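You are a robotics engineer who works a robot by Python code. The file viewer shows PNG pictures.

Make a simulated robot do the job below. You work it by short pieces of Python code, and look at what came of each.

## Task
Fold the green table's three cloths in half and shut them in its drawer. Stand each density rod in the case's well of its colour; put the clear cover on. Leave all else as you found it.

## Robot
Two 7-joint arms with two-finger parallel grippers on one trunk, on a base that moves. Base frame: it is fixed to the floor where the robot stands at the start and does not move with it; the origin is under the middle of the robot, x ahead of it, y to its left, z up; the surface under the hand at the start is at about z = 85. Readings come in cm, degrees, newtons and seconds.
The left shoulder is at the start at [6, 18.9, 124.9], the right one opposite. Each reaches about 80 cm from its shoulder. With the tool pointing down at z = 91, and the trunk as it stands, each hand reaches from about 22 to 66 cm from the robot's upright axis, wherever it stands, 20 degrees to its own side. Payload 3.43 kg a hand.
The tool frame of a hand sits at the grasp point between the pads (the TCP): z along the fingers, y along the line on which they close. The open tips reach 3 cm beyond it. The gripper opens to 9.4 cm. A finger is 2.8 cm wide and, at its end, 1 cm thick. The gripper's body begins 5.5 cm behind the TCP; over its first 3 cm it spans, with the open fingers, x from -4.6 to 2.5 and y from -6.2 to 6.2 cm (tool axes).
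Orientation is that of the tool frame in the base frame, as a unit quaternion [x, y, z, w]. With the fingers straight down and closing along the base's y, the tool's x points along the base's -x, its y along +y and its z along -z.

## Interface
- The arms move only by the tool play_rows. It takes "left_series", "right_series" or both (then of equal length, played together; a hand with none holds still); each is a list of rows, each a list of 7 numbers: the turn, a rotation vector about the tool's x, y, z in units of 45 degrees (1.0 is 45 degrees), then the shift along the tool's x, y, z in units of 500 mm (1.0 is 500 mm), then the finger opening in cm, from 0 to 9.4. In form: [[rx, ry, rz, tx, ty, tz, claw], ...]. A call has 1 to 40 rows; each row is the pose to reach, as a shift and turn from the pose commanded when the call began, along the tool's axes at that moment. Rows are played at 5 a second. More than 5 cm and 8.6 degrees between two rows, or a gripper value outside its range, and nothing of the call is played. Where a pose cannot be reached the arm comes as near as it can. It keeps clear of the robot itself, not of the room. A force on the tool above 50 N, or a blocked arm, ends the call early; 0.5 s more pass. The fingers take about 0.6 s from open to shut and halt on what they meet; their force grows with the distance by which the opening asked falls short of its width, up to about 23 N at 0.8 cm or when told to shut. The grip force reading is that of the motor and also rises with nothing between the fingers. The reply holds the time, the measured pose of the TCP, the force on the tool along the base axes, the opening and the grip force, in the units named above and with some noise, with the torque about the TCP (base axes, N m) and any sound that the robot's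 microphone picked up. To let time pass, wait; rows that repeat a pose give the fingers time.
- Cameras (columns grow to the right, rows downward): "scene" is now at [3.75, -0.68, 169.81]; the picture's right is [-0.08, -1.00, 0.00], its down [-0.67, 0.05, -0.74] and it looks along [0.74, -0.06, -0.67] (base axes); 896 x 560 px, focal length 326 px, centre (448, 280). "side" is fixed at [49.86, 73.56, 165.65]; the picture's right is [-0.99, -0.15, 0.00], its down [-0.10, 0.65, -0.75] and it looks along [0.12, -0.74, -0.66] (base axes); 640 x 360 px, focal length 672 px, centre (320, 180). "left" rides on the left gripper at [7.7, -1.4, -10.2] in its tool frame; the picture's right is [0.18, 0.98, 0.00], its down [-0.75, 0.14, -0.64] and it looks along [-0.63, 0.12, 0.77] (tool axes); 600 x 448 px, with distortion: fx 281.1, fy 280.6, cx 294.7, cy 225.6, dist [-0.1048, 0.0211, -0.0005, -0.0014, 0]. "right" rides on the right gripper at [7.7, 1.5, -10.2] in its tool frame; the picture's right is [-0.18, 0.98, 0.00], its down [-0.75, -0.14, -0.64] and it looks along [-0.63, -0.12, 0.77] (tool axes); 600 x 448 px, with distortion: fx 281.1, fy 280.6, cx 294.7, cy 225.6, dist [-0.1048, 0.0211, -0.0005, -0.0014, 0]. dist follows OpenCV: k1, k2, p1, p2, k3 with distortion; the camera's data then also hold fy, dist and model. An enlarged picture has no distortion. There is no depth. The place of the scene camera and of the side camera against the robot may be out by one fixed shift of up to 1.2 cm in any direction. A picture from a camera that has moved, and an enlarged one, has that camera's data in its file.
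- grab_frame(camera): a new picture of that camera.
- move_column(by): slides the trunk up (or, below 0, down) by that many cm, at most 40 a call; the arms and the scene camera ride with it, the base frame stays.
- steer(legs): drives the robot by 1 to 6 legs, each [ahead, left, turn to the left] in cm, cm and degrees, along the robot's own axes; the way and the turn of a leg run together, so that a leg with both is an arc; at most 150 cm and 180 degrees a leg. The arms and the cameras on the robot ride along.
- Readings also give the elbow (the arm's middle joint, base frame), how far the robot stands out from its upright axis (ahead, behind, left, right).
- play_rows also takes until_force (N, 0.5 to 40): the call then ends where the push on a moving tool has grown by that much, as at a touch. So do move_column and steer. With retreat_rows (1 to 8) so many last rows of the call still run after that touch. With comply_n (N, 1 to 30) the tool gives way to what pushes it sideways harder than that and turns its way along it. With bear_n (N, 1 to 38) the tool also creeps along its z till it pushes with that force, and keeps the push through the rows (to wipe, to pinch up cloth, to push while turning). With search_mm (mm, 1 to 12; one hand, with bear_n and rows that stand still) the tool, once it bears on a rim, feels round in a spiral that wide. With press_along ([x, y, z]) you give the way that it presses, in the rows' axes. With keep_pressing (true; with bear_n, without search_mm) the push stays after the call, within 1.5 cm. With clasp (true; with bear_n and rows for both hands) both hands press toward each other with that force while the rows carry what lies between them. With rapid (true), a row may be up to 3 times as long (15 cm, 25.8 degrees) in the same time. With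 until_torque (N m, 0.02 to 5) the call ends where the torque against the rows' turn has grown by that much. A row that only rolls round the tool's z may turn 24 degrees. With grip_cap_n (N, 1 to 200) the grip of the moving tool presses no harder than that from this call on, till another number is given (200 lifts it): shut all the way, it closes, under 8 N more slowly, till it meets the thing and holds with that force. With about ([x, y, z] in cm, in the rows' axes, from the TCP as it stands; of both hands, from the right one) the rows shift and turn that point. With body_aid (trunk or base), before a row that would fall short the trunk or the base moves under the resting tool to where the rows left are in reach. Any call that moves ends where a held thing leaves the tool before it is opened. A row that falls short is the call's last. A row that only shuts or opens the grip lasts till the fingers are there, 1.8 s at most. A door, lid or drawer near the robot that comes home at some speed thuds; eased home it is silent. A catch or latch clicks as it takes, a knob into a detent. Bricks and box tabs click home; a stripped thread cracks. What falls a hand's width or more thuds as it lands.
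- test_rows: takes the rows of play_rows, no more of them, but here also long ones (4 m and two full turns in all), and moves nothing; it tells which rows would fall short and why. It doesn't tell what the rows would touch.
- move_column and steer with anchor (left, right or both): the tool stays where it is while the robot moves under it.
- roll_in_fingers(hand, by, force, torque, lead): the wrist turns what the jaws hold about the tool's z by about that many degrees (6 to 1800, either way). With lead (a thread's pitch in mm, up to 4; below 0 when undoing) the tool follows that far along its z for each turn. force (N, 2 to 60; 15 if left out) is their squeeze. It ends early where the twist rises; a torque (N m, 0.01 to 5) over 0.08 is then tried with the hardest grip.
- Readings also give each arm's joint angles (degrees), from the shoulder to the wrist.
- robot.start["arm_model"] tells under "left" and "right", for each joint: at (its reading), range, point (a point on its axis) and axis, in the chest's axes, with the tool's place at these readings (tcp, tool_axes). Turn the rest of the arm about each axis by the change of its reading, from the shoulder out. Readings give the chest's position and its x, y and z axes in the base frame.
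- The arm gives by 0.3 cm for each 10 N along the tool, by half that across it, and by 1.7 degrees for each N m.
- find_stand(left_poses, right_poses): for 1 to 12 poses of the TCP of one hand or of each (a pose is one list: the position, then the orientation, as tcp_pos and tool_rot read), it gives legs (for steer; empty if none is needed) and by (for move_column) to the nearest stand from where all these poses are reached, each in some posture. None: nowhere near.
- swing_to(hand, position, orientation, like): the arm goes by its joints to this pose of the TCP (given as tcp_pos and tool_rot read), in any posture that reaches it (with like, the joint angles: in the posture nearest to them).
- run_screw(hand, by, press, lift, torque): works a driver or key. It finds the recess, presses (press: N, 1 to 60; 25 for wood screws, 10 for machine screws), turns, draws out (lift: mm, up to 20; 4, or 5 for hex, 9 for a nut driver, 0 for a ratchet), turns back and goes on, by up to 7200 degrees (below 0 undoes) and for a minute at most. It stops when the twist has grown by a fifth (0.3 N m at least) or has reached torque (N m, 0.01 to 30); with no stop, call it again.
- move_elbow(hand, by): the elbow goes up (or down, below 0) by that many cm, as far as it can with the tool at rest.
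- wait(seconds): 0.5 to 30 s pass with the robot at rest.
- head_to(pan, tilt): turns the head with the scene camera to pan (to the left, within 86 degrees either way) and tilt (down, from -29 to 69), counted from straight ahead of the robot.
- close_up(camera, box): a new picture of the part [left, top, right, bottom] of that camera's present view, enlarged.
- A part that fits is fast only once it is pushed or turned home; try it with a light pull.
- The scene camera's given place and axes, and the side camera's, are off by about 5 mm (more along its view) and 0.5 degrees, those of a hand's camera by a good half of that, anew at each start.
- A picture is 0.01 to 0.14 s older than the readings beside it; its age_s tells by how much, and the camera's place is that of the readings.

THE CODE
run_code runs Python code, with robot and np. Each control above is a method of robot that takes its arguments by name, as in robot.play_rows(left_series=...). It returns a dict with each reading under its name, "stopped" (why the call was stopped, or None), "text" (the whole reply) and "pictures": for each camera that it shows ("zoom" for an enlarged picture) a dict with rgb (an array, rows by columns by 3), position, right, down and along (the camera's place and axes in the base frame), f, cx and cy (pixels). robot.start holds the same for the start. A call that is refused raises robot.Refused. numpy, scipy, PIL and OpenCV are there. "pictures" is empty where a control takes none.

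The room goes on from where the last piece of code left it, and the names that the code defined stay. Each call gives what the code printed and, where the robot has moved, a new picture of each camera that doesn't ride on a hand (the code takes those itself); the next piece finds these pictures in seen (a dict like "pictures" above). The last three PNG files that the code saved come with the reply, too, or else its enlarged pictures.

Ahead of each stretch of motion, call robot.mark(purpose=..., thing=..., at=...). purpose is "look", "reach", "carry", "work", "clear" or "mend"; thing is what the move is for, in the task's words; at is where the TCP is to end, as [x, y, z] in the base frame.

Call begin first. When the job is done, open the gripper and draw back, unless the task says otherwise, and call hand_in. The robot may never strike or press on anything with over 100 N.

Request:
begin()

```text
The code runs in /workdir/runs/start0.
time_s: 0.0
left_tcp_pos: [41.25, 20.98, 102.87]
left_tool_rot: [-0.002, 1.0, 0.0, 0.001]
left_contact_force: [0.0, 0.0, 0.0]
left_moment: [0.0, 0.0, 0.0]
left_width: 9.41
left_grip_force: 0.1
left_joint angles: [3.3, 26.1, 22.7, 107.9, 0.0, 23.1, -3.2]
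left_elbow: [27.2, 20.09, 146.89]
right_tcp_pos: [33.73, -10.1, 102.84]
right_tool_rot: [0.0, 1.0, 0.002, 0.002]
right_contact_force: [0.0, 0.0, 0.0]
right_moment: [0.0, 0.0, 0.0]
right_width: 9.41
right_grip_force: 0.2
right_joint angles: [-17.5, 17.8, 27.3, 120.1, 0.3, 14.5, 17.2]
right_elbow: [23.71, -13.3, 148.71]
trunk travel left (down, up): [-82.1, 16.9]
robot x, y, heading: [-0.0, 0.34, 0.0]
stands out: [46.0, 23.0, 27.0, 27.0]
chest position: [0.19, 0.02, 124.8]
chest axes: [[1.0, 0.0, -0.0015], [0.0, 1.0, -0.0003], [0.0015, 0.0003, 1.0]]
head pan, tilt: [-4.4, 41.9]
at 0 s; pictures: scene, side
```

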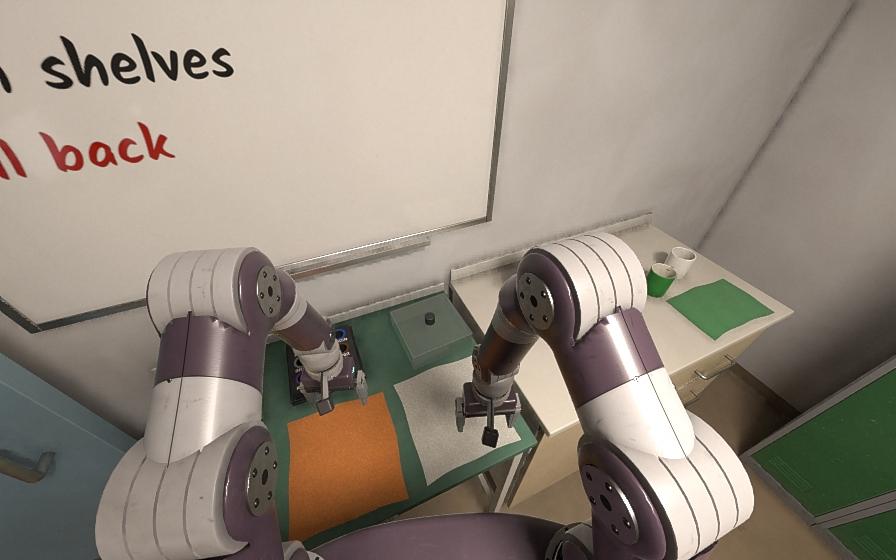

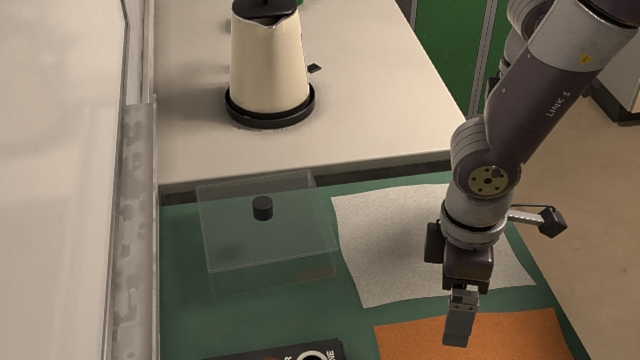

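```python
import numpy as np, cv2
from PIL import Image
print(robot.start.keys())
print(robot.start['arm_model'])
def save(p,name):
    Image.fromarray(p['rgb']).save(name)
pics={}
for c in ['left','right']:
    r=robot.grab_frame(camera=c)
    p=r['pictures'][c]; pics[c]=p
    print({k:v for k,v in p.items() if k!='rgb'})
    save(p,c+'.png')
r=robot.close_up(camera='scene',box=[230,270,570,560])
print(r['text'])
save(r['pictures']['zoom'],'z.png')
```

```text
dict_keys(['stopped', 'text', 'time_s', 'left_tcp_pos', 'left_tool_rot', 'left_contact_force', 'left_moment', 'left_width', 'left_grip_force', 'left_joint angles', 'left_elbow', 'right_tcp_pos', 'right_tool_rot', 'right_contact_force', 'right_moment', 'right_width', 'right_grip_force', 'right_joint angles', 'right_elbow', 'trunk travel left (down, up)', 'robot x, y, heading', 'stands out', 'chest position', 'chest axes', 'head pan, tilt', 'pictures', 'arm_model'])
{'left': {'at': [3.35, 26.14, 22.68, 107.93, 0.0, 23.07, -3.19], 'range': [[-129.0, 129.0], [-18.0, 155.0], [-26.0, 95.0], [2.0, 147.0], [-164.0, 164.0], [-115.0, 55.0], [-172.0, 172.0]], 'point': [[5.83, 18.85, -9.94], [5.81, 18.84, 0.06], [12.77, 19.25, 14.32], [26.97, 20.08, 22.18], [33.57, 20.46, 15.61], [40.85, 20.89, -1.28], [40.88, 20.9, -8.28]], 'axis': [[-0.0015, -0.0003, 1.0], [-0.0584, 0.9983, 0.0002], [-0.0584, 0.9983, 0.0002], [-0.0584, 0.9983, 0.0002], [-0.3954, -0.0234, 0.9182], [-0.0585, 0.9983, 0.0002], [-0.0047, -0.0005, 1.0]], 'slides': [False, False, False, False, False, False, False], 'tcp': [40.94, 20.9, -21.78], 'tool_axes': [[-1.0, -0.0028, -0.0047], [-0.0028, 1.0, 0.0005], [0.0047, 0.0005, -1.0]]}, 'right': {'at': [-17.54, 17.84, 27.29, 120.09, 0.31, 14.45, 17.25], 'range': [[-129.0, 129.0], [-18.0, 155.0], [-26.0, 95.0], [2.0,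 147.0], [-164.0, 164.0], [-115.0, 55.0], [-172.0, 172.0]], 'point': [[5.83, -18.92, -9.96], [5.81, -18.92, 0.04], [10.43, -17.46, 15.16], [23.47, -13.34, 23.93], [28.79, -11.66, 16.45], [33.29, -10.24, -1.32], [33.34, -10.22, -8.32]], 'axis': [[0.0015, 0.0003, -1.0], [-0.3013, 0.9535, -0.0001], [-0.3013, 0.9535, -0.0001], [-0.3013, 0.9535, -0.0001], [0.2447, 0.0772, -0.9665], [-0.2963, 0.9551, 0.0013], [0.0065, 0.0033, -1.0]], 'slides': [False, False, False, False, False, False, False], 'tcp': [33.42, -10.17, -21.82], 'tool_axes': [[-1.0, 0.0002, -0.0065], [0.0002, 1.0, 0.0033], [0.0065, 0.0033, -1.0]]}}
{'position': array([ 33.57,  19.53, 112.89]), 'right': array([-0.1875,  0.9823,  0.    ]), 'down': array([0.7524, 0.1437, 0.6429]), 'along': array([ 0.6315,  0.1206, -0.766 ]), 'f': 281.1, 'cx': 294.7, 'cy': 225.6, 'fy': 280.6, 'dist': array([-0.1048,  0.0211, -0.0005, -0.0014,  0.    ]), 'model': 'radial', 'age_s': 0.033}
{'position': array([ 26.06,  -8.7 , 112.95]), 'right': array([0.1835, 0.983 , 0.0035]), 'down': array([ 0.7518, -0.1426,  0.6438]), 'along': array([ 0.6333, -0.1156, -0.7652]), 'f': 281.1, 'cx': 294.7, 'cy': 225.6, 'fy': 280.6, 'dist': array([-0.1048,  0.0211, -0.0005, -0.0014,  0.    ]), 'model': 'radial', 'age_s': 0.047}
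1.93 times; it has an f, cx and cy of its own
at 0 s; pictures: left.png, right.png, z.png
```

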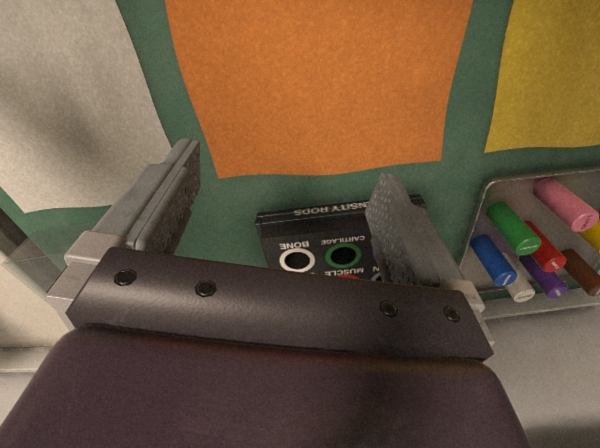

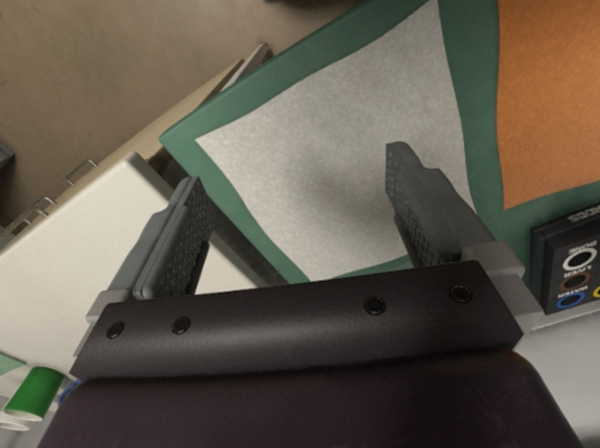

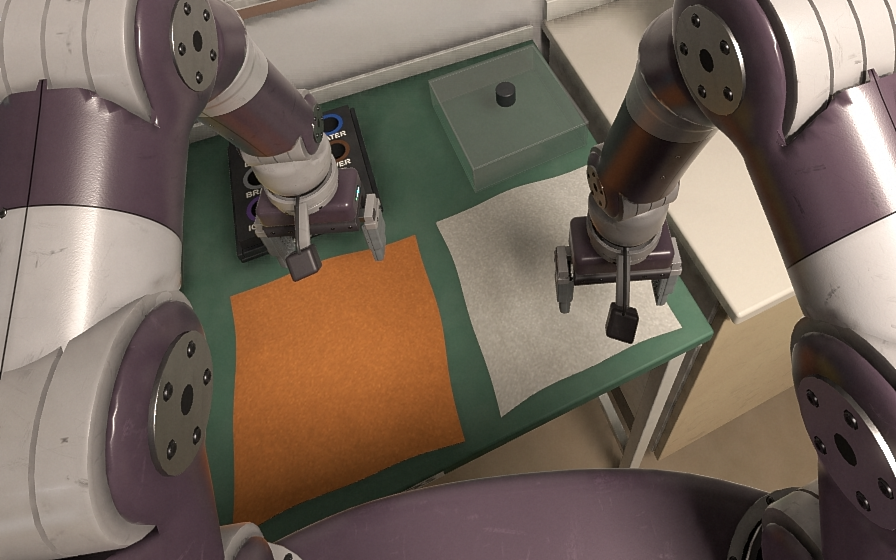

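```python
from scipy.spatial.transform import Rotation as R, Slerp
np.set_printoptions(precision=2,suppress=True,linewidth=160)
def ray(p,u,v):
    if p.get('dist') is not None and 'dist' in p:
        K=np.array([[p['f'],0,p['cx']],[0,p.get('fy',p['f']),p['cy']],[0,0,1]])
        xy=cv2.undistortPointsIter(np.array([[[u,v]]],float),K,np.array(p['dist']),None,None,(cv2.TERM_CRITERIA_COUNT|cv2.TERM_CRITERIA_EPS,50,1e-9))[0,0]
    else:
        xy=[(u-p['cx'])/p['f'],(v-p['cy'])/p.get('fy',p['f'])]
    d=np.array(p['along'])+xy[0]*np.array(p['right'])+xy[1]*np.array(p['down'])
    return np.array(p['position'],float),d/np.linalg.norm(d)
def onz(p,u,v,z):
    o,d=ray(p,u,v); return o+d*(z-o[2])/d[2]
def proj(p,X):
    X=np.array(X,float)-p['position']
    c=np.array([X@p['right'],X@p['down'],X@p['along']])
    x,y=c[0]/c[2],c[1]/c[2]
    if p.get('dist') is not None:
        k1,k2,p1,p2,k3=p['dist']; r2=x*x+y*y; s=1+k1*r2+k2*r2*r2+k3*r2**3
        x,y=x*s+2*p1*x*y+p2*(r2+2*x*x), y*s+p1*(r2+2*y*y)+2*p2*x*y
    return np.array([p['cx']+p['f']*x,p['cy']+p.get('fy',p['f'])*y])
def tri(obs):
    A=np.zeros((3,3));b=np.zeros(3);rs=[]
    for p,u,v in obs:
        o,d=ray(p,u,v);M=np.eye(3)-np.outer(d,d);A+=M;b+=M@o;rs.append((o,M))
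    X=np.linalg.solve(A,b)
    return X,[round(float(np.linalg.norm(M@(X-o))),2) for o,M in rs]
def zoom(cam,box,name=None):
    p=robot.close_up(camera=cam,box=[int(b) for b in box])['pictures']['zoom']
    if name: save(p,name)
    return p
def grab(cam,name=None):
    p=robot.grab_frame(camera=cam)['pictures'][cam]
    if name: save(p,name)
    return p
z0=r['pictures']['zoom']
zl=zoom('left',[400,120,600,330],'a.png')
zl2=zoom('left',[230,170,430,300],'b.png')
zs=zoom('side',[160,150,400,360],'c.png')
for q in [(231,296),(416,236),(465,441),(437,222),(502,415),(681,327),(713,336)]:
    print(q,onz(z0,*q,85))
print(onz(pics['left'],217,178,85),onz(pics['left'],442,160,85),onz(pics['left'],484,152,85))
print(tri([(z0,231,296),(pics['left'],442,160)]),tri([(z0,416,236),(pics['left'],217,178),(pics['right'],503,208)]))
sd=robot.start['pictures']['side']
print(tri([(z0,416,236),(pics['left'],217,178),(sd,373,326)]))
print(tri([(z0,681,327),(pics['right'],195,139)]))
print(tri([(z0,505,88),(sd,262,202)]))
```

```text
(231, 296) [45.14 38.14 85.  ]
(416, 236) [52.08 13.79 85.  ]
(465, 441) [25.83  6.35 85.  ]
(437, 222) [54.1  10.84 85.  ]
(502, 415) [28.14  2.01 85.  ]
(681, 327) [ 36.47 -21.61  85.  ]
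(713, 336) [ 35.04 -25.47  85.  ]
[51.24 13.86 85.  ] [44.08 38.29 85.  ] [42.1  42.63 85.  ]
(array([43.26, 36.5 , 88.08]), [0.37, 0.37]) (array([51.12, 13.9 , 85.62]), [0.58, 0.25, 0.34])
(array([51.38, 13.72, 85.57]), [0.33, 0.47, 0.19])
(array([ 36.55, -21.84,  83.51]), [0.47, 0.47])
(array([70.54, -0.13, 95.1 ]), [0.21, 0.21])
at 0 s; pictures: a.png, b.png, c.png
```

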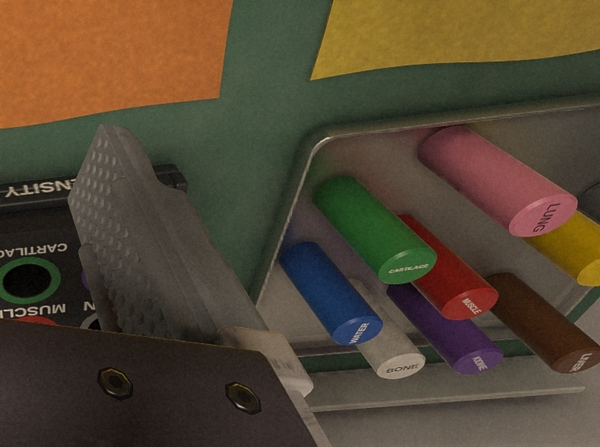

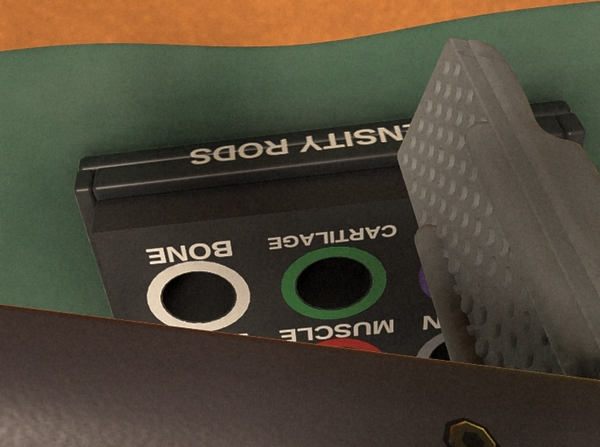

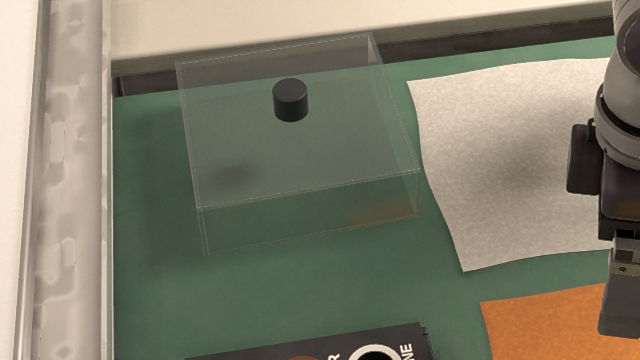

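```python
robot.mark(purpose='look',thing='green table, cloths and density rods',at=[41.25,20.98,102.87])
r=robot.head_to(pan=50,tilt=45)
print(r['text'])
s1=grab('scene')
```

```text
time_s: 1.6
left_tcp_pos: [41.26, 21.02, 102.89]
left_tool_rot: [-0.002, 1.0, 0.0, 0.0]
left_contact_force: [-0.2, -0.1, 0.2]
left_moment: [0.01, -0.03, 0.0]
left_width: 9.41
left_grip_force: 0.1
left_joint angles: [3.4, 26.2, 22.6, 107.9, 0.0, 23.2, -3.3]
left_elbow: [27.2, 20.19, 146.88]
right_tcp_pos: [33.74, -10.05, 102.87]
right_tool_rot: [0.0, 1.0, 0.001, 0.001]
right_contact_force: [0.1, 0.0, 0.0]
right_moment: [0.0, 0.01, 0.0]
right_width: 9.41
right_grip_force: 0.0
right_joint angles: [-17.6, 17.8, 27.2, 120.0, 0.3, 14.6, 17.3]
right_elbow: [23.71, -13.3, 148.71]
trunk travel left (down, up): [-82.1, 16.9]
robot x, y, heading: [-0.0, 0.34, 0.0]
stands out: [46.0, 23.0, 27.0, 27.0]
chest position: [0.19, 0.02, 124.8]
chest axes: [[1.0, 0.0, -0.0015], [0.0, 1.0, -0.0003], [0.0015, 0.0003, 1.0]]
head pan, tilt: [49.9, 45.1]
at 2 s; pictures: scene, side
```

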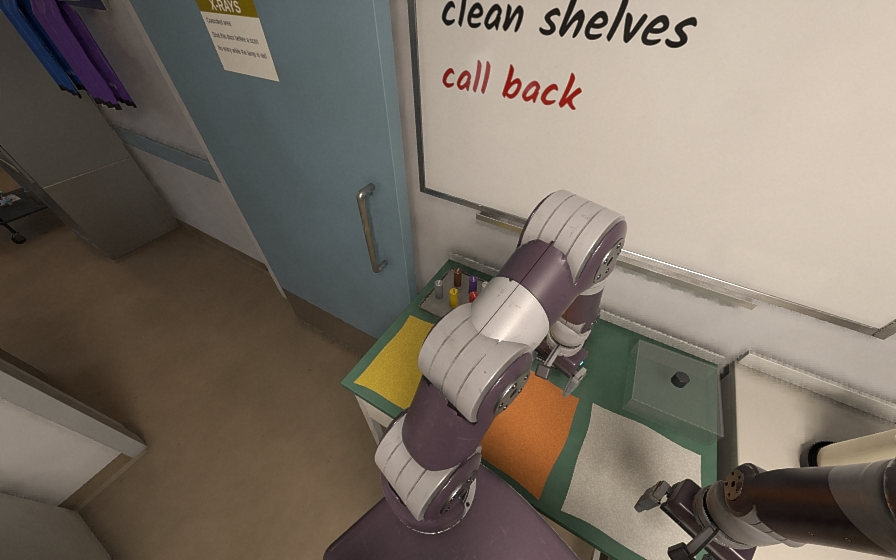

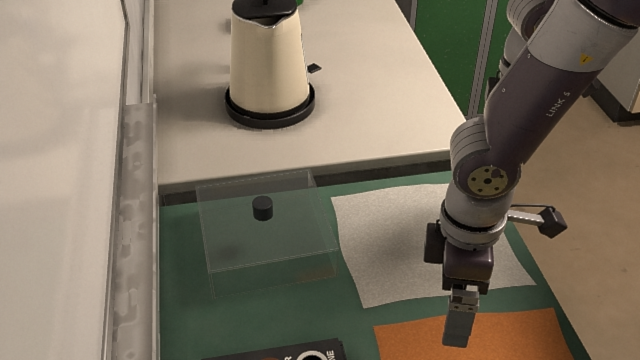

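```python
z1=zoom('scene',[330,240,530,440],'a.png')
z2=zoom('scene',[470,310,760,560],'b.png')
print(z1['rgb'].shape,z2['rgb'].shape)
for q in [(342,384),(450,260),(355,383),(410,316),(578,397),(540,497),(593,404),(562,510),(700,457),(720,365)]:
    print(q,onz(s1,*q,85))
```

```text
(560, 896, 3) (560, 896, 3)
(342, 384) [ 5.5  59.13 85.  ]
(450, 260) [61.77 79.14 85.  ]
(355, 383) [ 8.4  57.07 85.  ]
(410, 316) [33.82 66.55 85.  ]
(578, 397) [52.26 14.82 85.  ]
(540, 497) [26.29  6.89 85.  ]
(593, 404) [53.64 11.14 85.  ]
(562, 510) [28.02  2.34 85.  ]
(700, 457) [ 61.65 -12.4   85.  ]
(720, 365) [91.95 -6.05 85.  ]
at 2 s; pictures: a.png, b.png
```

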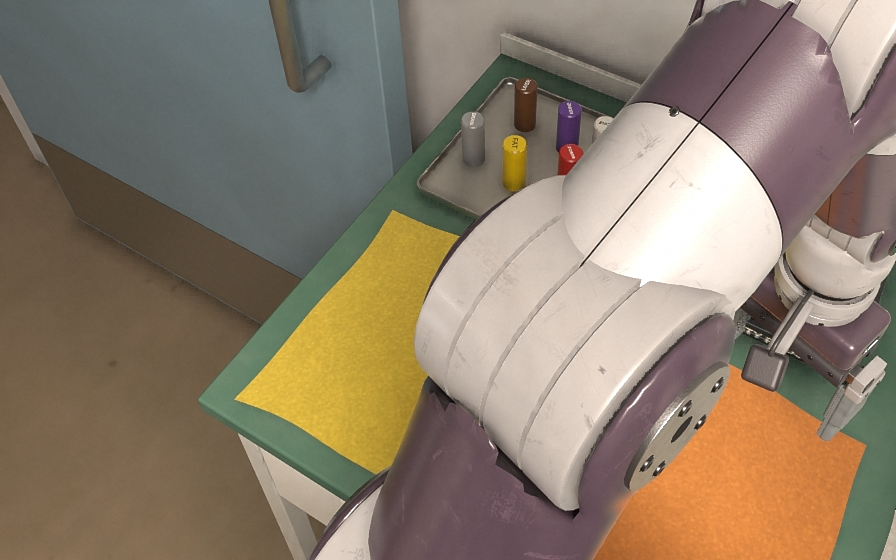

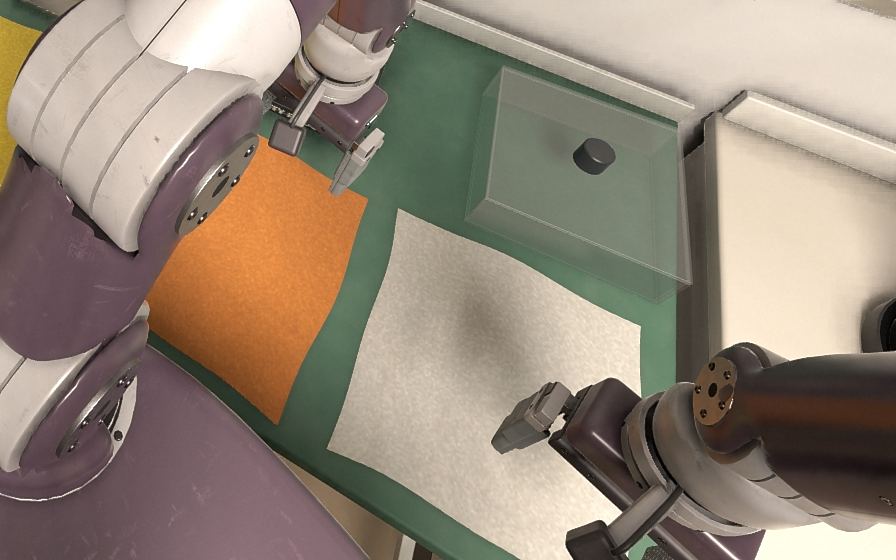

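```python
z3=zoom('scene',[0,300,416,560],'a.png')
for q in [(145,445),(65,507),(0,350),(290,322),(120,258),(110,560)]:
    print(q,onz(s1,*q,0),onz(s1,*q,85))
print(s1['position'],s1['along'])
zs=zoom('side',[440,0,640,200],'b.png')
for q in [(590,85),(640,135),(470,150)]:
    print(q,onz(sd,*q,0))
s0=robot.start['pictures']['scene']
for q in [(740,455),(896,555),(800,410),(510,505)]:
    print(q,onz(s0,*q,0))
```

```text
(145, 445) [-77.56 144.46   0.  ] [-38.52  75.5   85.  ]
(65, 507) [-107.67  136.89    0.  ] [-53.51  71.73  85.  ]
(0, 350) [-136.99  265.      0.  ] [-68.11 135.51  85.  ]
(290, 322) [  5.23 172.74   0.  ] [ 2.7  89.58 85.  ]
(120, 258) [-72.97 321.01   0.  ] [-36.24 163.4   85.  ]
(110, 560) [-94.22 102.73   0.  ] [-46.82  54.72  85.  ]
[  0.19   7.11 169.29] [ 0.45  0.54 -0.71]
(590, 85) [ -30.33 -196.75    0.  ]
(640, 135) [ -45.05 -161.69    0.  ]
(470, 150) [  23.33 -141.13    0.  ]
(740, 455) [  53.77 -147.57    0.  ]
(896, 555) [  13.33 -182.22    0.  ]
(800, 410) [  72.81 -196.77    0.  ]
(510, 505) [ 42.02 -31.12   0.  ]
at 2 s; pictures: a.png, b.png
```

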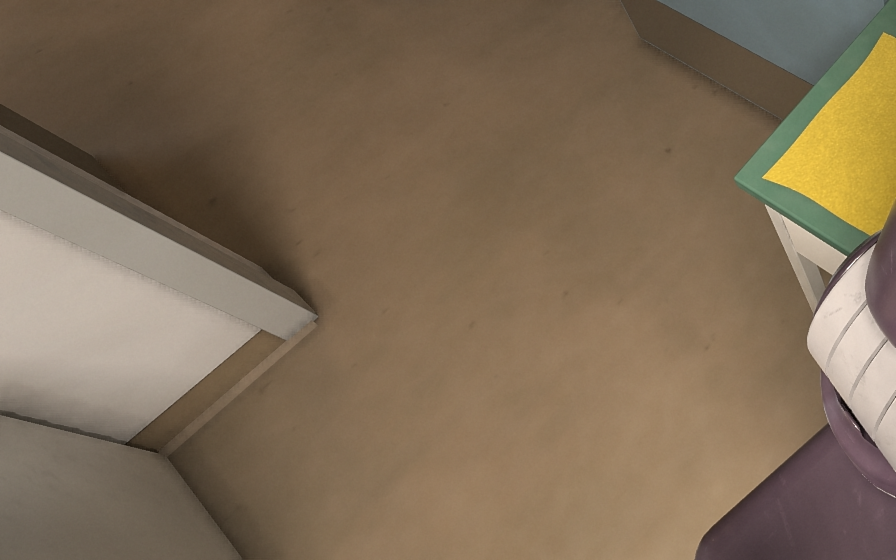

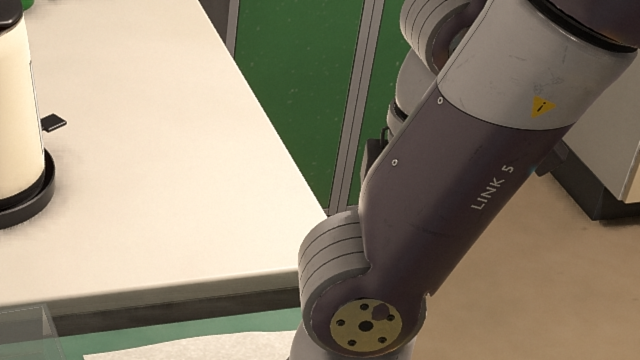

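```python
robot.mark(purpose='look',thing='floor behind, before backing off from the drawer',at=[41.25,20.98,102.87])
r=robot.head_to(pan=85,tilt=64)
s2=grab('scene')
print(s2['position'],s2['along'])
```

```text
[ -5.16   6.9  166.61] [ 0.04  0.44 -0.9 ]
at 3 s; pictures: scene, side
```

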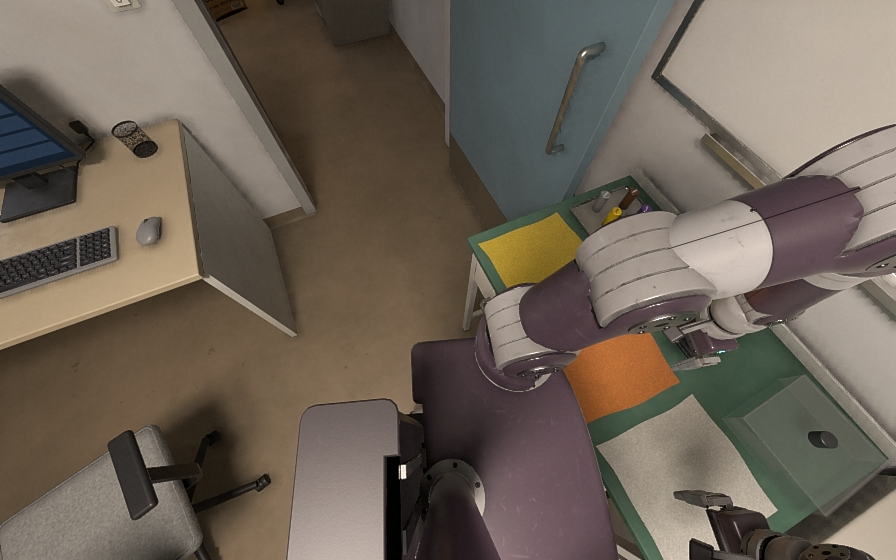

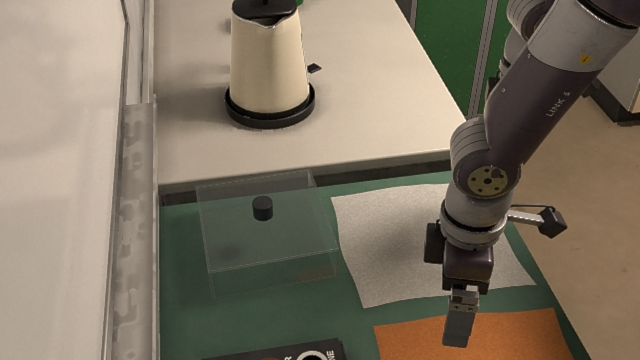

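```python
TH=np.radians(19.3)
U=np.array([np.cos(TH),np.sin(TH),0]);V=np.array([-np.sin(TH),np.cos(TH),0]);Z=np.array([0,0,1.])
def T(X): return np.array([X@U,X@V,X[2]])
def B(u,v,z): return u*U+v*V+z*Z
for n,q,z in [('desk foot',(297,335),0),('desk top corner',(200,277),74),('chair wheel',(268,482),3),('chair wheel2',(217,436),3),('seat',(158,428),47),('seat2',(200,535),47),('arm',(157,510),67),('table leg',(467,330),0),('tbl corner',(469,240),85),('tbl back',(630,176),85),('yellow',(479,243),85),('yellow',(556,213),85),('or',(678,381),85),('or',(586,423),85),('wh',(597,446),85),('wh',(692,395),85),('wh',(776,513),85)]:
    X=onz(s2,*q,z);print(n,X,T(X))
z4=zoom('scene',[440,160,700,340],'a.png')
```

```text
desk foot [-80.27  62.57   0.  ] [-55.08  85.59   0.  ]
desk top corner [-79.85  59.75  74.  ] [-55.61  82.78  74.  ]
chair wheel [-83.84  -3.11   3.  ] [-80.15  24.77   3.  ]
chair wheel2 [-109.64   17.01    3.  ] [-97.85  52.3    3.  ]
seat [-101.78   18.48   47.  ] [-89.95  51.08  47.  ]
seat2 [-80.67 -12.31  47.  ] [-80.21  15.05  47.  ]
arm [-80.16  -2.93  67.  ] [-76.62  23.73  67.  ]
table leg [ 9.09 57.49  0.  ] [27.58 51.26  0.  ]
tbl corner [ 5.5  59.06 85.  ] [24.71 53.92 85.  ]
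tbl back [61.19 79.19 85.  ] [83.92 54.52 85.  ]
yellow [ 8.32 57.76 85.  ] [26.94 51.76 85.  ]
yellow [33.44 66.52 85.  ] [53.54 51.73 85.  ]
or [51.21 14.55 85.  ] [53.14 -3.19 85.  ]
or [26.54  7.36 85.  ] [27.48 -1.83 85.  ]
wh [27.71  2.54 85.  ] [26.99 -6.76 85.  ]
wh [53.25 11.15 85.  ] [53.95 -7.08 85.  ]
wh [ 60.97 -12.72  85.  ] [ 53.34 -32.16  85.  ]
at 3 s; pictures: a.png
```

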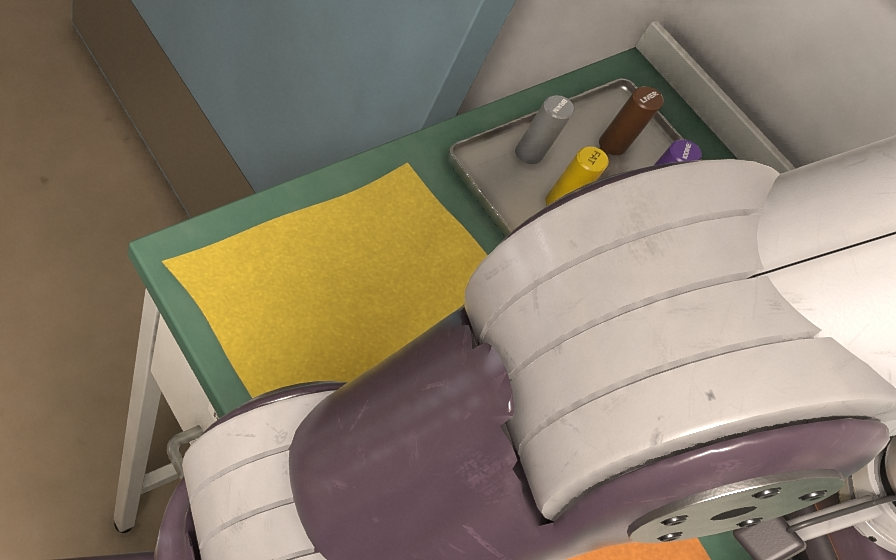

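```python
for z in [70,74,78]:
    print(z,T(onz(z4,172,447,z)),T(onz(z4,198,430,z)),T(onz(z0,437,478,z)))
z5=zoom('scene',[455,270,535,320],'a.png')
z6=zoom('right',[150,0,400,187],'b.png')
```

```text
70 [22.82 39.11 70.  ] [26.12 39.69 70.  ] [28.09  2.03 70.  ]
74 [21.77 37.84 74.  ] [24.93 38.39 74.  ] [27.1   1.87 74.  ]
78 [20.72 36.56 78.  ] [23.74 37.09 78.  ] [26.1   1.72 78.  ]
at 3 s; pictures: a.png, b.png
```

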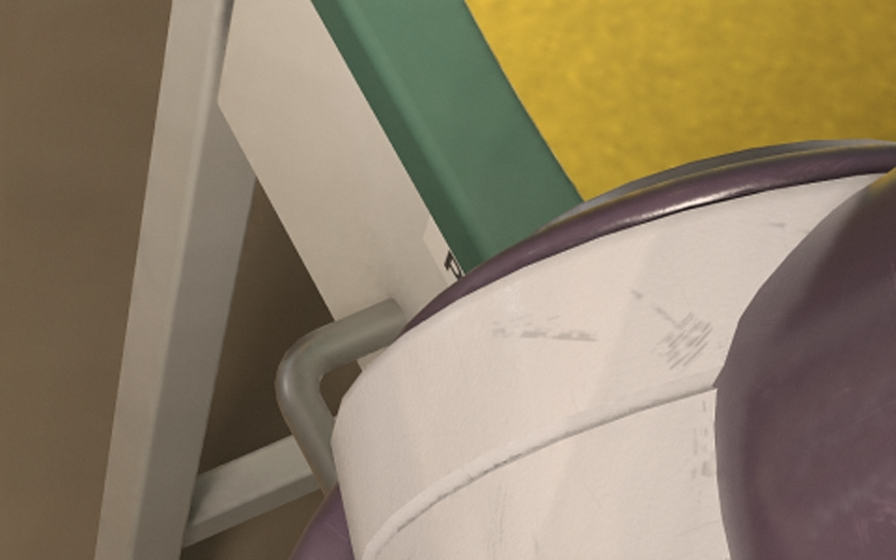

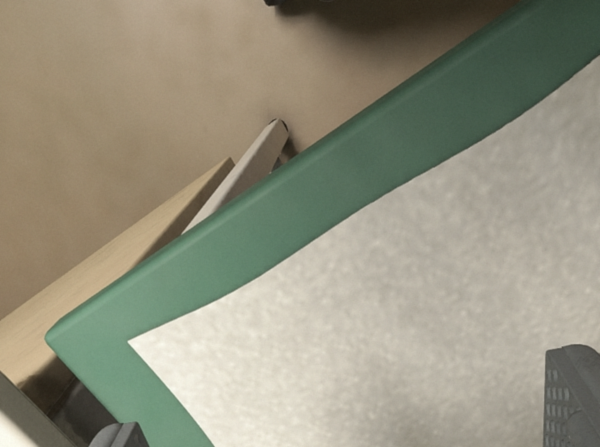

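```python
last=r
def upd(r,show=True):
    global last
    last=r
    if show:
        print('t',r['time_s'],'stopped:',r['stopped'],'| base',r['robot x, y, heading'],'T',T(np.array(list(r['robot x, y, heading'][:2])+[0]))[:2],'chest z',r['chest position'][2])
        for h in ['left','right']:
            print(' ',h,'T',T(np.array(r[h+'_tcp_pos'])),'F',T(np.array(r[h+'_contact_force'])),'w',r[h+'_width'],'g',r[h+'_grip_force'],'q',r[h+'_joint angles'])
        ex=[l for l in r['text'].split('\n') if not any(l.startswith(k) for k in ['time_s','left_','right_','trunk travel','robot x','stands out','chest ','head pan'])]
        if ex: print('  >>',ex)
    return r
def leg_to(u,v,head=None):
    x,y,h=last['robot x, y, heading']
    if head is None: head=np.degrees(TH)
    d=B(u,v,0)[:2]-np.array([x,y]); h=np.radians(h); th=np.radians(head)-h
    d=np.array([[np.cos(h),np.sin(h)],[-np.sin(h),np.cos(h)]])@d
    if abs(th)>1e-4:
        M=np.array([[np.sin(th),-(1-np.cos(th))],[1-np.cos(th),np.sin(th)]])/th
        d=np.linalg.solve(M,d)
    return [float(d[0]),float(d[1]),float(np.degrees(th))]
lg=leg_to(-38,14);print(lg)
robot.mark(purpose='reach',thing="green table's drawer",at=list(B(3,35,103)))
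upd(robot.steer(legs=[lg]))
upd(robot.head_to(pan=0,tilt=50))
s3=grab('scene')
```

```text
[-40.05521074549972, 7.130469505495825, 19.3]
t 6.0 stopped: None | base [-39.02, 0.67, 20.3] T [-36.61  13.53] chest z 124.82
  left T [  4.11  34.89 102.92] F [-0.7  -0.18 -0.1 ] w 9.41 g 0.0 q [3.4, 26.1, 22.7, 107.9, 0.0, 23.1, -3.3]
  right T [ -2.91   3.67 102.89] F [-0.22 -0.03  0.  ] w 9.41 g 0.2 q [-17.5, 17.9, 27.3, 120.1, 0.3, 14.5, 17.2]
t 8.0 stopped: None | base [-39.02, 0.67, 20.2] T [-36.61  13.53] chest z 124.81
  left T [  4.24  34.86 102.85] F [-0.57  0.2   0.1 ] w 9.41 g 0.1 q [3.4, 26.2, 22.6, 107.9, 0.0, 23.2, -3.3]
  right T [ -2.83   3.65 102.84] F [-0.09  0.03  0.2 ] w 9.41 g 0.1 q [-17.5, 17.9, 27.3, 120.0, 0.3, 14.6, 17.2]
at 8 s; pictures: scene, side
```

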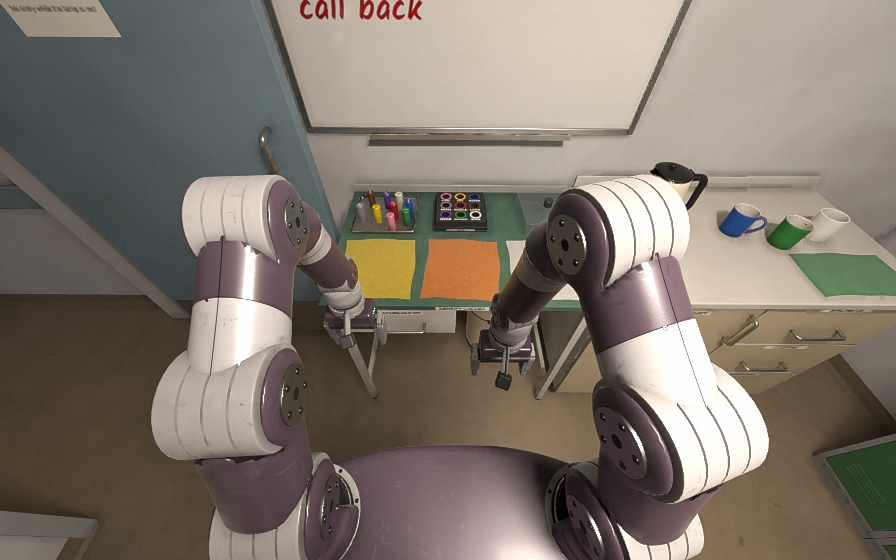

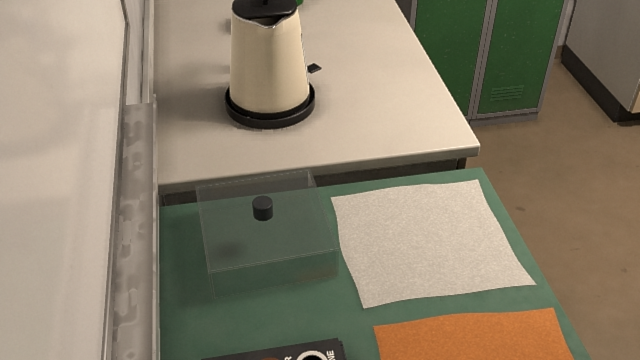

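```python
z7=zoom('scene',[320,230,520,355],'a.png')
z8=zoom('scene',[345,165,505,265],'b.png')
hl=grab('left','c.png')
hr=grab('right')
```

```text
at 8 s; pictures: a.png, b.png, c.png
```

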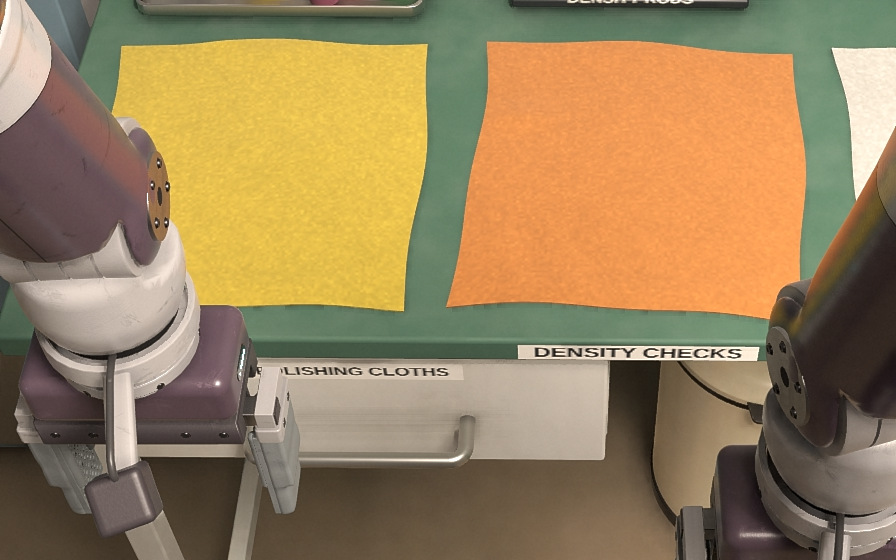

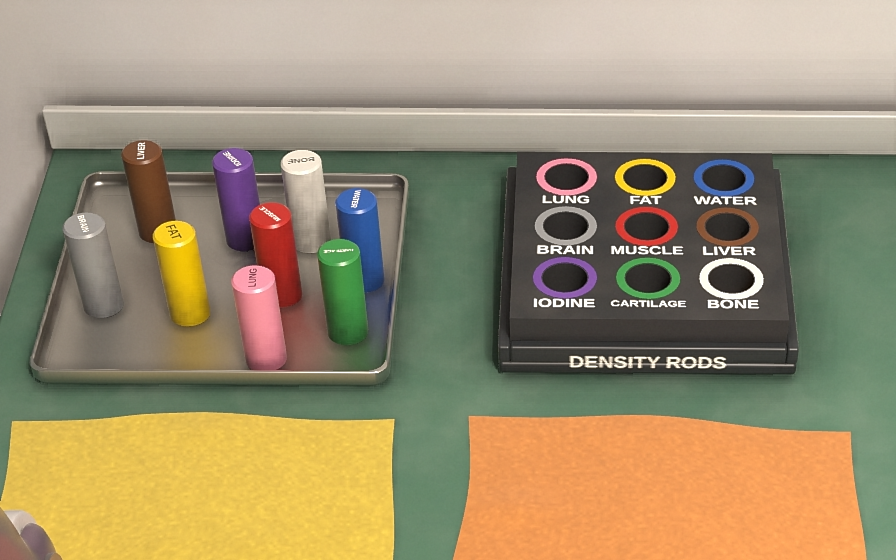

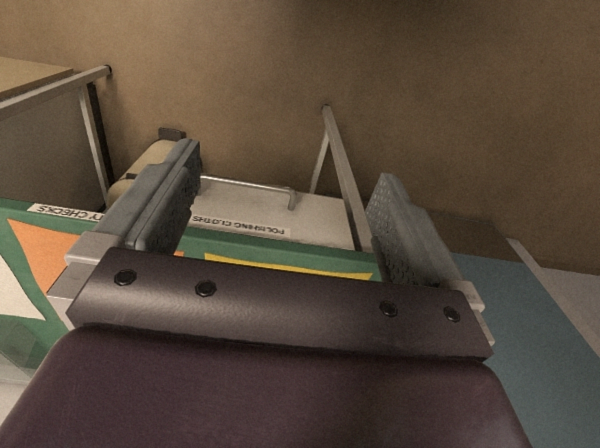

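```python
hz=zoom('left',[190,150,390,300],'a.png')
for n,q in [('y far L',(121,45)),('y far R',(428,44)),('y near R',(403,311)),('o far L',(487,41)),('o far R',(793,55)),('o near L',(446,306)),('edge',(300,338)),('edge',(700,339))]:
    print(n,T(onz(z7,*q,85)))
save(hr,'b.png')
```

```text
y far L [55.11 52.45 85.  ]
y far R [55.65 26.9  85.  ]
y near R [28.01 26.46 85.  ]
o far L [56.1  22.01 85.  ]
o far R [54.82 -3.4  85.  ]
o near L [28.5  23.44 85.  ]
edge [25.54 33.47 85.  ]
edge [25.91  5.43 85.  ]
at 8 s; pictures: a.png, b.png
```

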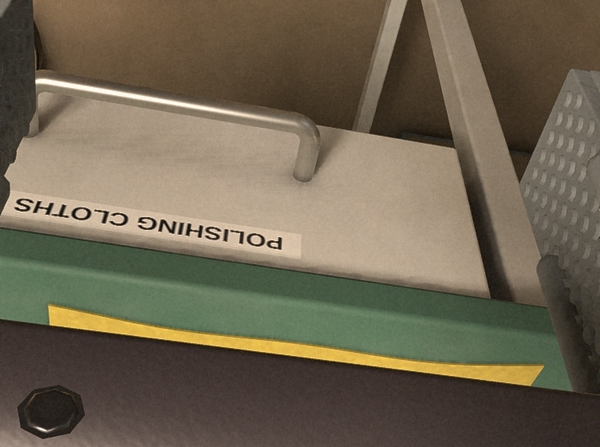

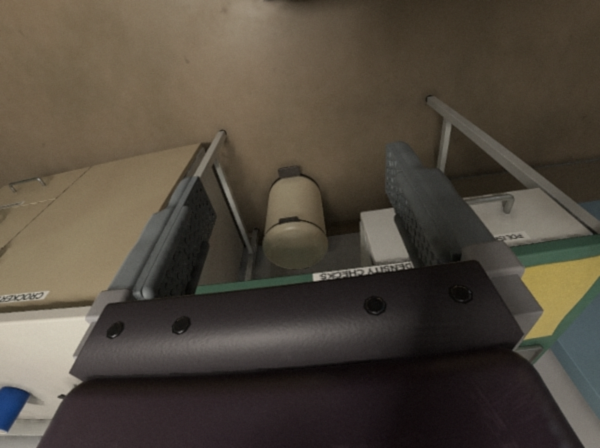

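```python
hrz=zoom('right',[340,160,560,324],'a.png')
def triT(obs):
    X,e=tri(obs);return T(X),e
print('yellow near R',triT([(z7,403,311),(hz,48,305)]))
print('drawer LR',triT([(z7,605,459),(hr,359,212)]))
print('left foot',triT([(hz,306,177),(hr,507,210)]))
print('right bend',triT([(z7,461,458),(hz,38,83)]))
for u in [25.5,26,26.5,27]:
    def onu(p,a,b,u):
        o,d=ray(p,a,b);o=T(o);d=T(d);return o+d*(u-o[0])/d[0]
    print(u,onu(z7,467,419,u),onu(hz,306,175,u),onu(z7,605,459,u),onu(hz,456,148,u))
```

```text
yellow near R (array([28.24, 26.39, 84.26]), [0.3, 0.3])
drawer LR (array([26.69, 12.04, 66.83]), [0.36, 0.36])
left foot (array([24.84, 38.7 , 74.07]), [0.08, 0.08])
right bend (array([23.34, 22.75, 72.12]), [0.35, 0.35])
25.5 [25.5  22.31 74.84] [25.5 38.8 73.1] [25.5  11.82 69.32] [25.5  49.09 67.22]
26 [26.   22.39 74.05] [26.   38.9  72.41] [26.   11.81 68.48] [26.   49.36 66.43]
26.5 [26.5  22.46 73.26] [26.5  38.99 71.72] [26.5  11.8  67.64] [26.5  49.63 65.64]
27 [27.   22.54 72.47] [27.   39.09 71.03] [27.   11.78 66.81] [27.   49.91 64.85]
at 8 s; pictures: a.png
```

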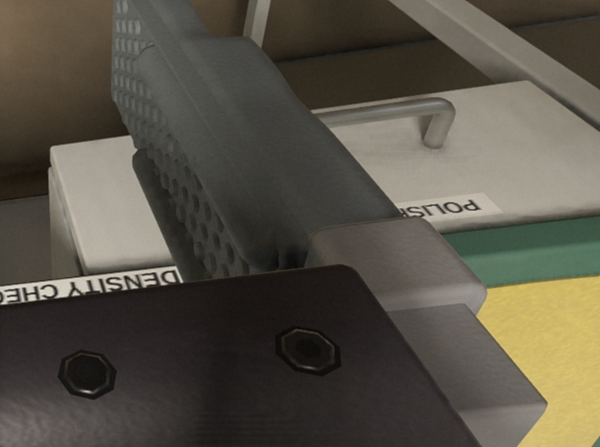

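```python
from scipy.interpolate import CubicSpline, PchipInterpolator
def pose(h):
    return np.array(last[h+'_tcp_pos'],float),R.from_quat(last[h+'_tool_rot'])
def ori(xd,zd):
    zd=np.array(zd,float);zd/=np.linalg.norm(zd);xd=np.array(xd,float);xd=xd-zd*(xd@zd);xd/=np.linalg.norm(xd)
    return R.from_matrix(np.array([xd,np.cross(zd,xd),zd]).T)
def row(p0,R0,p,Rr,w):
    return [float(a) for a in list((R0.inv()*Rr).as_rotvec()/(np.pi/4))+list(R0.inv().apply(p-p0)/50)+[min(9.4,max(0,w))]]
def dense(wps,n=400):
    # wps: list of (p,R,w); smooth, monotone (no overshoot) curve
    P=np.array([w[0] for w in wps]);Rs=[w[1] for w in wps];W=np.array([w[2] for w in wps],float)
    d=[max(np.linalg.norm(P[i+1]-P[i])/4.5,np.degrees((Rs[i].inv()*Rs[i+1]).magnitude())/7.8,0.05) for i in range(len(P)-1)]
    return P,Rs,W,np.array(d)
def paths(spec,step=4.0,ang=7.5,ease=True,nmin=2,start=None):
    # spec: {hand:[(p,R,w),...]} same number of waypoints per hand; returns rows per hand
    D={}
    for h,wps in spec.items():
        p0,R0=pose(h) if not(start and h in start) else start[h]
        D[h]=(p0,R0)+dense([(p0,R0,cmdw[h])]+list(wps))
    d=np.max([D[h][5] for h in D],axis=0);s=np.r_[0,np.cumsum(d)]
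    ss=np.linspace(0,s[-1],600);C={};cost=np.zeros(599)
    for h,(p0,R0,P,Rs,W,_) in D.items():
        fp=PchipInterpolator(s,P);sl=Slerp(s,R.concatenate(Rs));C[h]=(fp,sl,W)
        pp=fp(ss);rr=sl(np.clip(ss,0,s[-1]))
        cost=np.maximum(cost,np.maximum(np.linalg.norm(np.diff(pp,axis=0),axis=1)/step,np.degrees((rr[:-1].inv()*rr[1:]).magnitude())/ang))
    cost=np.maximum(cost,1e-6);c=np.r_[0,np.cumsum(cost)]
    n=max(nmin,int(np.ceil(c[-1]))+(2 if ease else 0))
    wt=np.ones(n)
    if ease and n>=4: wt[0]=.4;wt[1]=.8;wt[-1]=.3;wt[-2]=.65
    t=np.cumsum(wt)/wt.sum()*c[-1];sk=np.clip(np.interp(t,c,ss),0,s[-1])
    out={}
    for h,(fp,sl,W) in C.items():
        p0,R0=D[h][:2]
        out[h+'_series']=[row(p0,R0,fp(k),sl(k),np.interp(k,s,W)) for k in sk]
    return out
cmdw={'left':9.4,'right':9.4}
def go(spec,step=4.0,ang=7.5,ease=True,nmin=2,hold=0,show=True,start=None,**kw):
    rows=paths(spec,step,ang,ease,nmin,start)
    for k in rows: rows[k]+= [rows[k][-1]]*hold
    r=robot.play_rows(**rows,**kw)
    for h in spec: cmdw[h]=spec[h][-1][2]
    return upd(r,show)
def test(spec,**kw):
    rows=paths(spec,**kw)
    n=len(list(rows.values())[0])
    if n>40:
        idx=np.unique(np.linspace(0,n-1,40).round().astype(int));rows={k:[v[i] for i in idx] for k,v in rows.items()}
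    r=robot.test_rows(**rows);print(n,'rows:',r['text']);return r
def Rh(phi,side=1): 
    a=np.radians(phi);return ori(side*V,np.cos(a)*U-np.sin(a)*Z)
for phi in [30,45]:
    Rr=Rh(phi);zt=Rr.apply([0,0,1])
    g=B(22.5,30.6,73.5)-1.3*zt
    test({'left':[(g-8*zt,Rr,4.5),(g,Rr,4.5),(g-30*U,Rr,0)]})
```

```text
26 rows: left hand would fall short: row 14, 15, 16, 17, 18, 19, 20, 21, 22, 23, 24, 25, 26 (row 14: joint 3, 5 at its end (1 is at the shoulder); short by 2.0 cm and 6.0 degrees; another posture of the arm reaches the last pose; with body_aid the robot looks for a place from which the rows are in reach)
25 rows: left hand would fall short: row 14, 15, 16, 17, 18, 19, 20, 21, 22, 23, 24, 25 (row 14: joint 3, 5 at its end (1 is at the shoulder); short by 2.5 cm and 7.0 degrees; another posture of the arm reaches the last pose; with body_aid the robot looks for a place from which the rows are in reach)
at 8 s; pictures: scene, side
```

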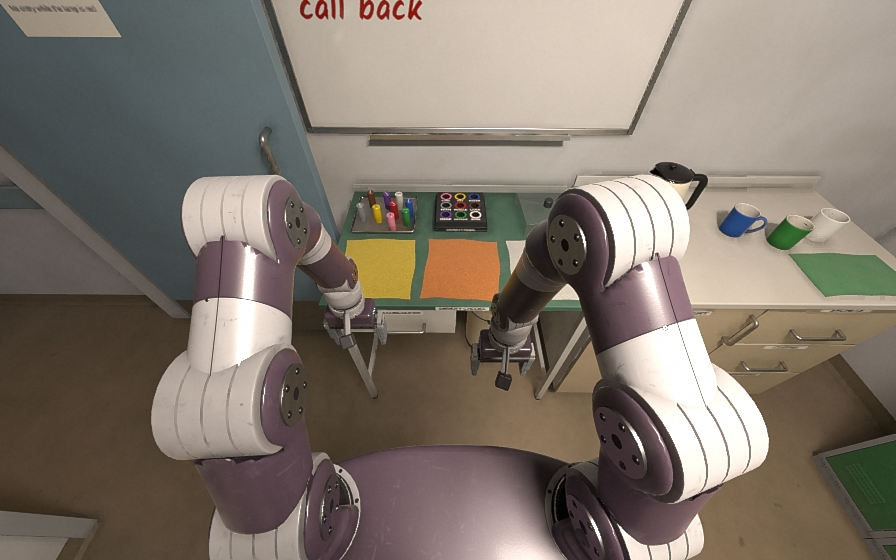

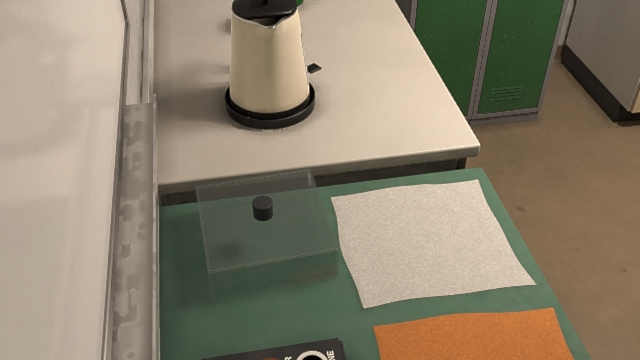

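```python
from scipy.optimize import least_squares
AM=robot.start['arm_model']
def fk(h,q,chest=None,links=False):
    m=AM[h];Rm=np.eye(3);t=np.zeros(3);L=[]
    for i in range(7):
        a=np.array(m['axis'][i]);a=a/np.linalg.norm(a);p=np.array(m['point'][i])
        L.append(Rm@p+t)
        Ri=R.from_rotvec(a*np.radians(q[i]-m['at'][i])).as_matrix()
        t=t+Rm@(p-Ri@p);Rm=Rm@Ri
    p=Rm@np.array(m['tcp'])+t;Ro=Rm@np.array(m['tool_axes']).T
    if chest is None: chest=chest_now()
    cp,cR=chest
    if links: return [cp+cR@l for l in L]+[cp+cR@p]
    return cp+cR@p,R.from_matrix(cR@Ro)
def chest_now(): return np.array(last['chest position'],float),np.array(last['chest axes']).T
def chest_at(u,v,z,head=None):
    return B(u,v,z),R.from_rotvec([0,0,TH if head is None else np.radians(head)]).as_matrix()
def ik(h,p,Rr,q0=None,chest=None,reg=0.01):
    if q0 is None:q0=last[h+'_joint angles']
    rg=np.array(AM[h]['range']);q0=np.clip(q0,rg[:,0]+1.1,rg[:,1]-1.1)
    def f(q):
        pp,RR=fk(h,q,chest);return np.r_[pp-p,(Rr.inv()*RR).as_rotvec()*30,reg*(q-q0)*0.1]
    s=least_squares(f,q0,bounds=(rg[:,0]+1,rg[:,1]-1))
    e=f(s.x);return s.x,np.linalg.norm(e[:3]),np.degrees(np.linalg.norm(e[3:6])/30)
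print(fk('left',last['left_joint angles'])[0],last['left_tcp_pos'])
for phi in [30,45,55]:
    Rr=Rh(phi);zt=Rr.apply([0,0,1]);g=B(22.5,30.6,73.5)-1.3*zt
    q=[0,50,40,80,0,-30,-90]
    for pp in [g-8*zt,g,g-10*U,g-20*U,g-30*U]:
        q,e,a=ik('left',pp,Rr,q);print(phi,q,round(e,2),round(a,2))
```

```text
[ -7.68  34.23 102.97] [-7.52, 34.3, 102.85]
30 [ -4.25  80.09  44.79  60.18   3.24 -65.04 -89.66] 0.0 0.0
30 [ -3.57  97.97  28.69  42.97   3.09 -49.64 -90.64] 0.0 0.0
30 [ -4.68  89.53  43.13  55.73   3.56 -68.37 -89.39] 0.0 0.0
30 [ -7.28  88.8   53.78  61.88   5.59 -84.32 -87.32] 0.0 0.0
30 [-20.48  94.3   61.96  62.25  17.03 -96.69 -77.84] 0.0 0.0
45 [ -3.76  69.22  41.83  67.68   2.97 -43.73 -90.09] 0.0 0.0
45 [ -3.33  90.07  27.75  48.36   3.37 -31.19 -91.13] 0.0 0.0
45 [ -4.21  80.14  42.04  63.2    3.07 -50.37 -89.58] 0.0 0.0
45 [ -6.05  77.58  53.27  71.5    3.98 -67.27 -87.85] 0.0 0.0
45 [-12.36  81.26  62.85  73.91   8.18 -82.5  -82.87] 0.0 0.0
55 [ -3.44  66.34  36.92  68.61   3.27 -26.88 -90.8 ] 0.0 0.0
55 [ -3.15  88.56  24.17  48.78   4.62 -16.54 -92.55] 0.0 0.0
55 [ -3.89  76.75  38.89  65.8    2.93 -36.44 -89.86] 0.0 0.0
55 [ -5.33  72.51  50.46  75.98   3.17 -53.9  -88.19] 0.0 0.0
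55 [ -9.37  74.42  60.8   80.27   5.17 -70.26 -84.75] 0.0 0.0
at 8 s; pictures: none, as the robot has not moved
```

```python
def jrows(h,qs,w1,step=4.0,ang=7.5,n=None):
    # rows following a joint-space path through qs (from the present posture)
    q0=np.array(last[h+'_joint angles']);Q=np.array([q0]+list(qs))
    s=np.r_[0,np.cumsum(np.linalg.norm(np.diff(Q,axis=0),axis=1)+1e-3)]
    f=PchipInterpolator(s,Q);ss=np.linspace(0,s[-1],120)
    PR=[fk(h,f(k)) for k in ss];pp=np.array([a[0] for a in PR]);rr=R.concatenate([a[1] for a in PR])
    cost=np.maximum(np.linalg.norm(np.diff(pp,axis=0),axis=1)/step,np.degrees((rr[:-1].inv()*rr[1:]).magnitude())/ang)
    c=np.r_[0,np.cumsum(cost+1e-6)];n=n or int(np.ceil(c[-1]))+2
    wt=np.ones(n);wt[0]=.4;wt[1]=.8;wt[-1]=.3;wt[-2]=.65
    sk=np.interp(np.cumsum(wt)/wt.sum()*c[-1],c,ss);p0,R0=PR[0]
    return [row(p0,R0,*fk(h,f(k)),cmdw[h]+(w1-cmdw[h])*k/s[-1]) for k in sk]
Rr=Rh(35);zt=Rr.apply([0,0,1]);g=B(22.5,30.6,73.5)-1.3*zt
qa,e,a=ik('left',g-8*zt,Rr,[0,50,40,80,0,-30,-90])
rows=jrows('left',[qa],4.5)
print(len(rows),robot.test_rows(left_series=rows)['text'])
p0,R0=pose('left')
for rw in rows: print(T(p0+R0.apply(np.array(rw[3:6])*50)))
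```

```text
17 every row is in reach
[  5.04  34.78 102.05]
[  6.58  34.62 100.47]
[ 8.37 34.39 98.49]
[10.01 34.14 96.55]
[11.49 33.86 94.63]
[12.78 33.57 92.77]
[13.9  33.27 90.95]
[14.83 32.96 89.21]
[15.56 32.64 87.53]
[16.09 32.32 85.95]
[16.42 32.01 84.45]
[16.55 31.7  83.06]
[16.46 31.4  81.77]
[16.17 31.12 80.61]
[15.68 30.85 79.56]
[15.25 30.69 78.96]
[15.02 30.62 78.69]
at 8 s; pictures: scene, side
```

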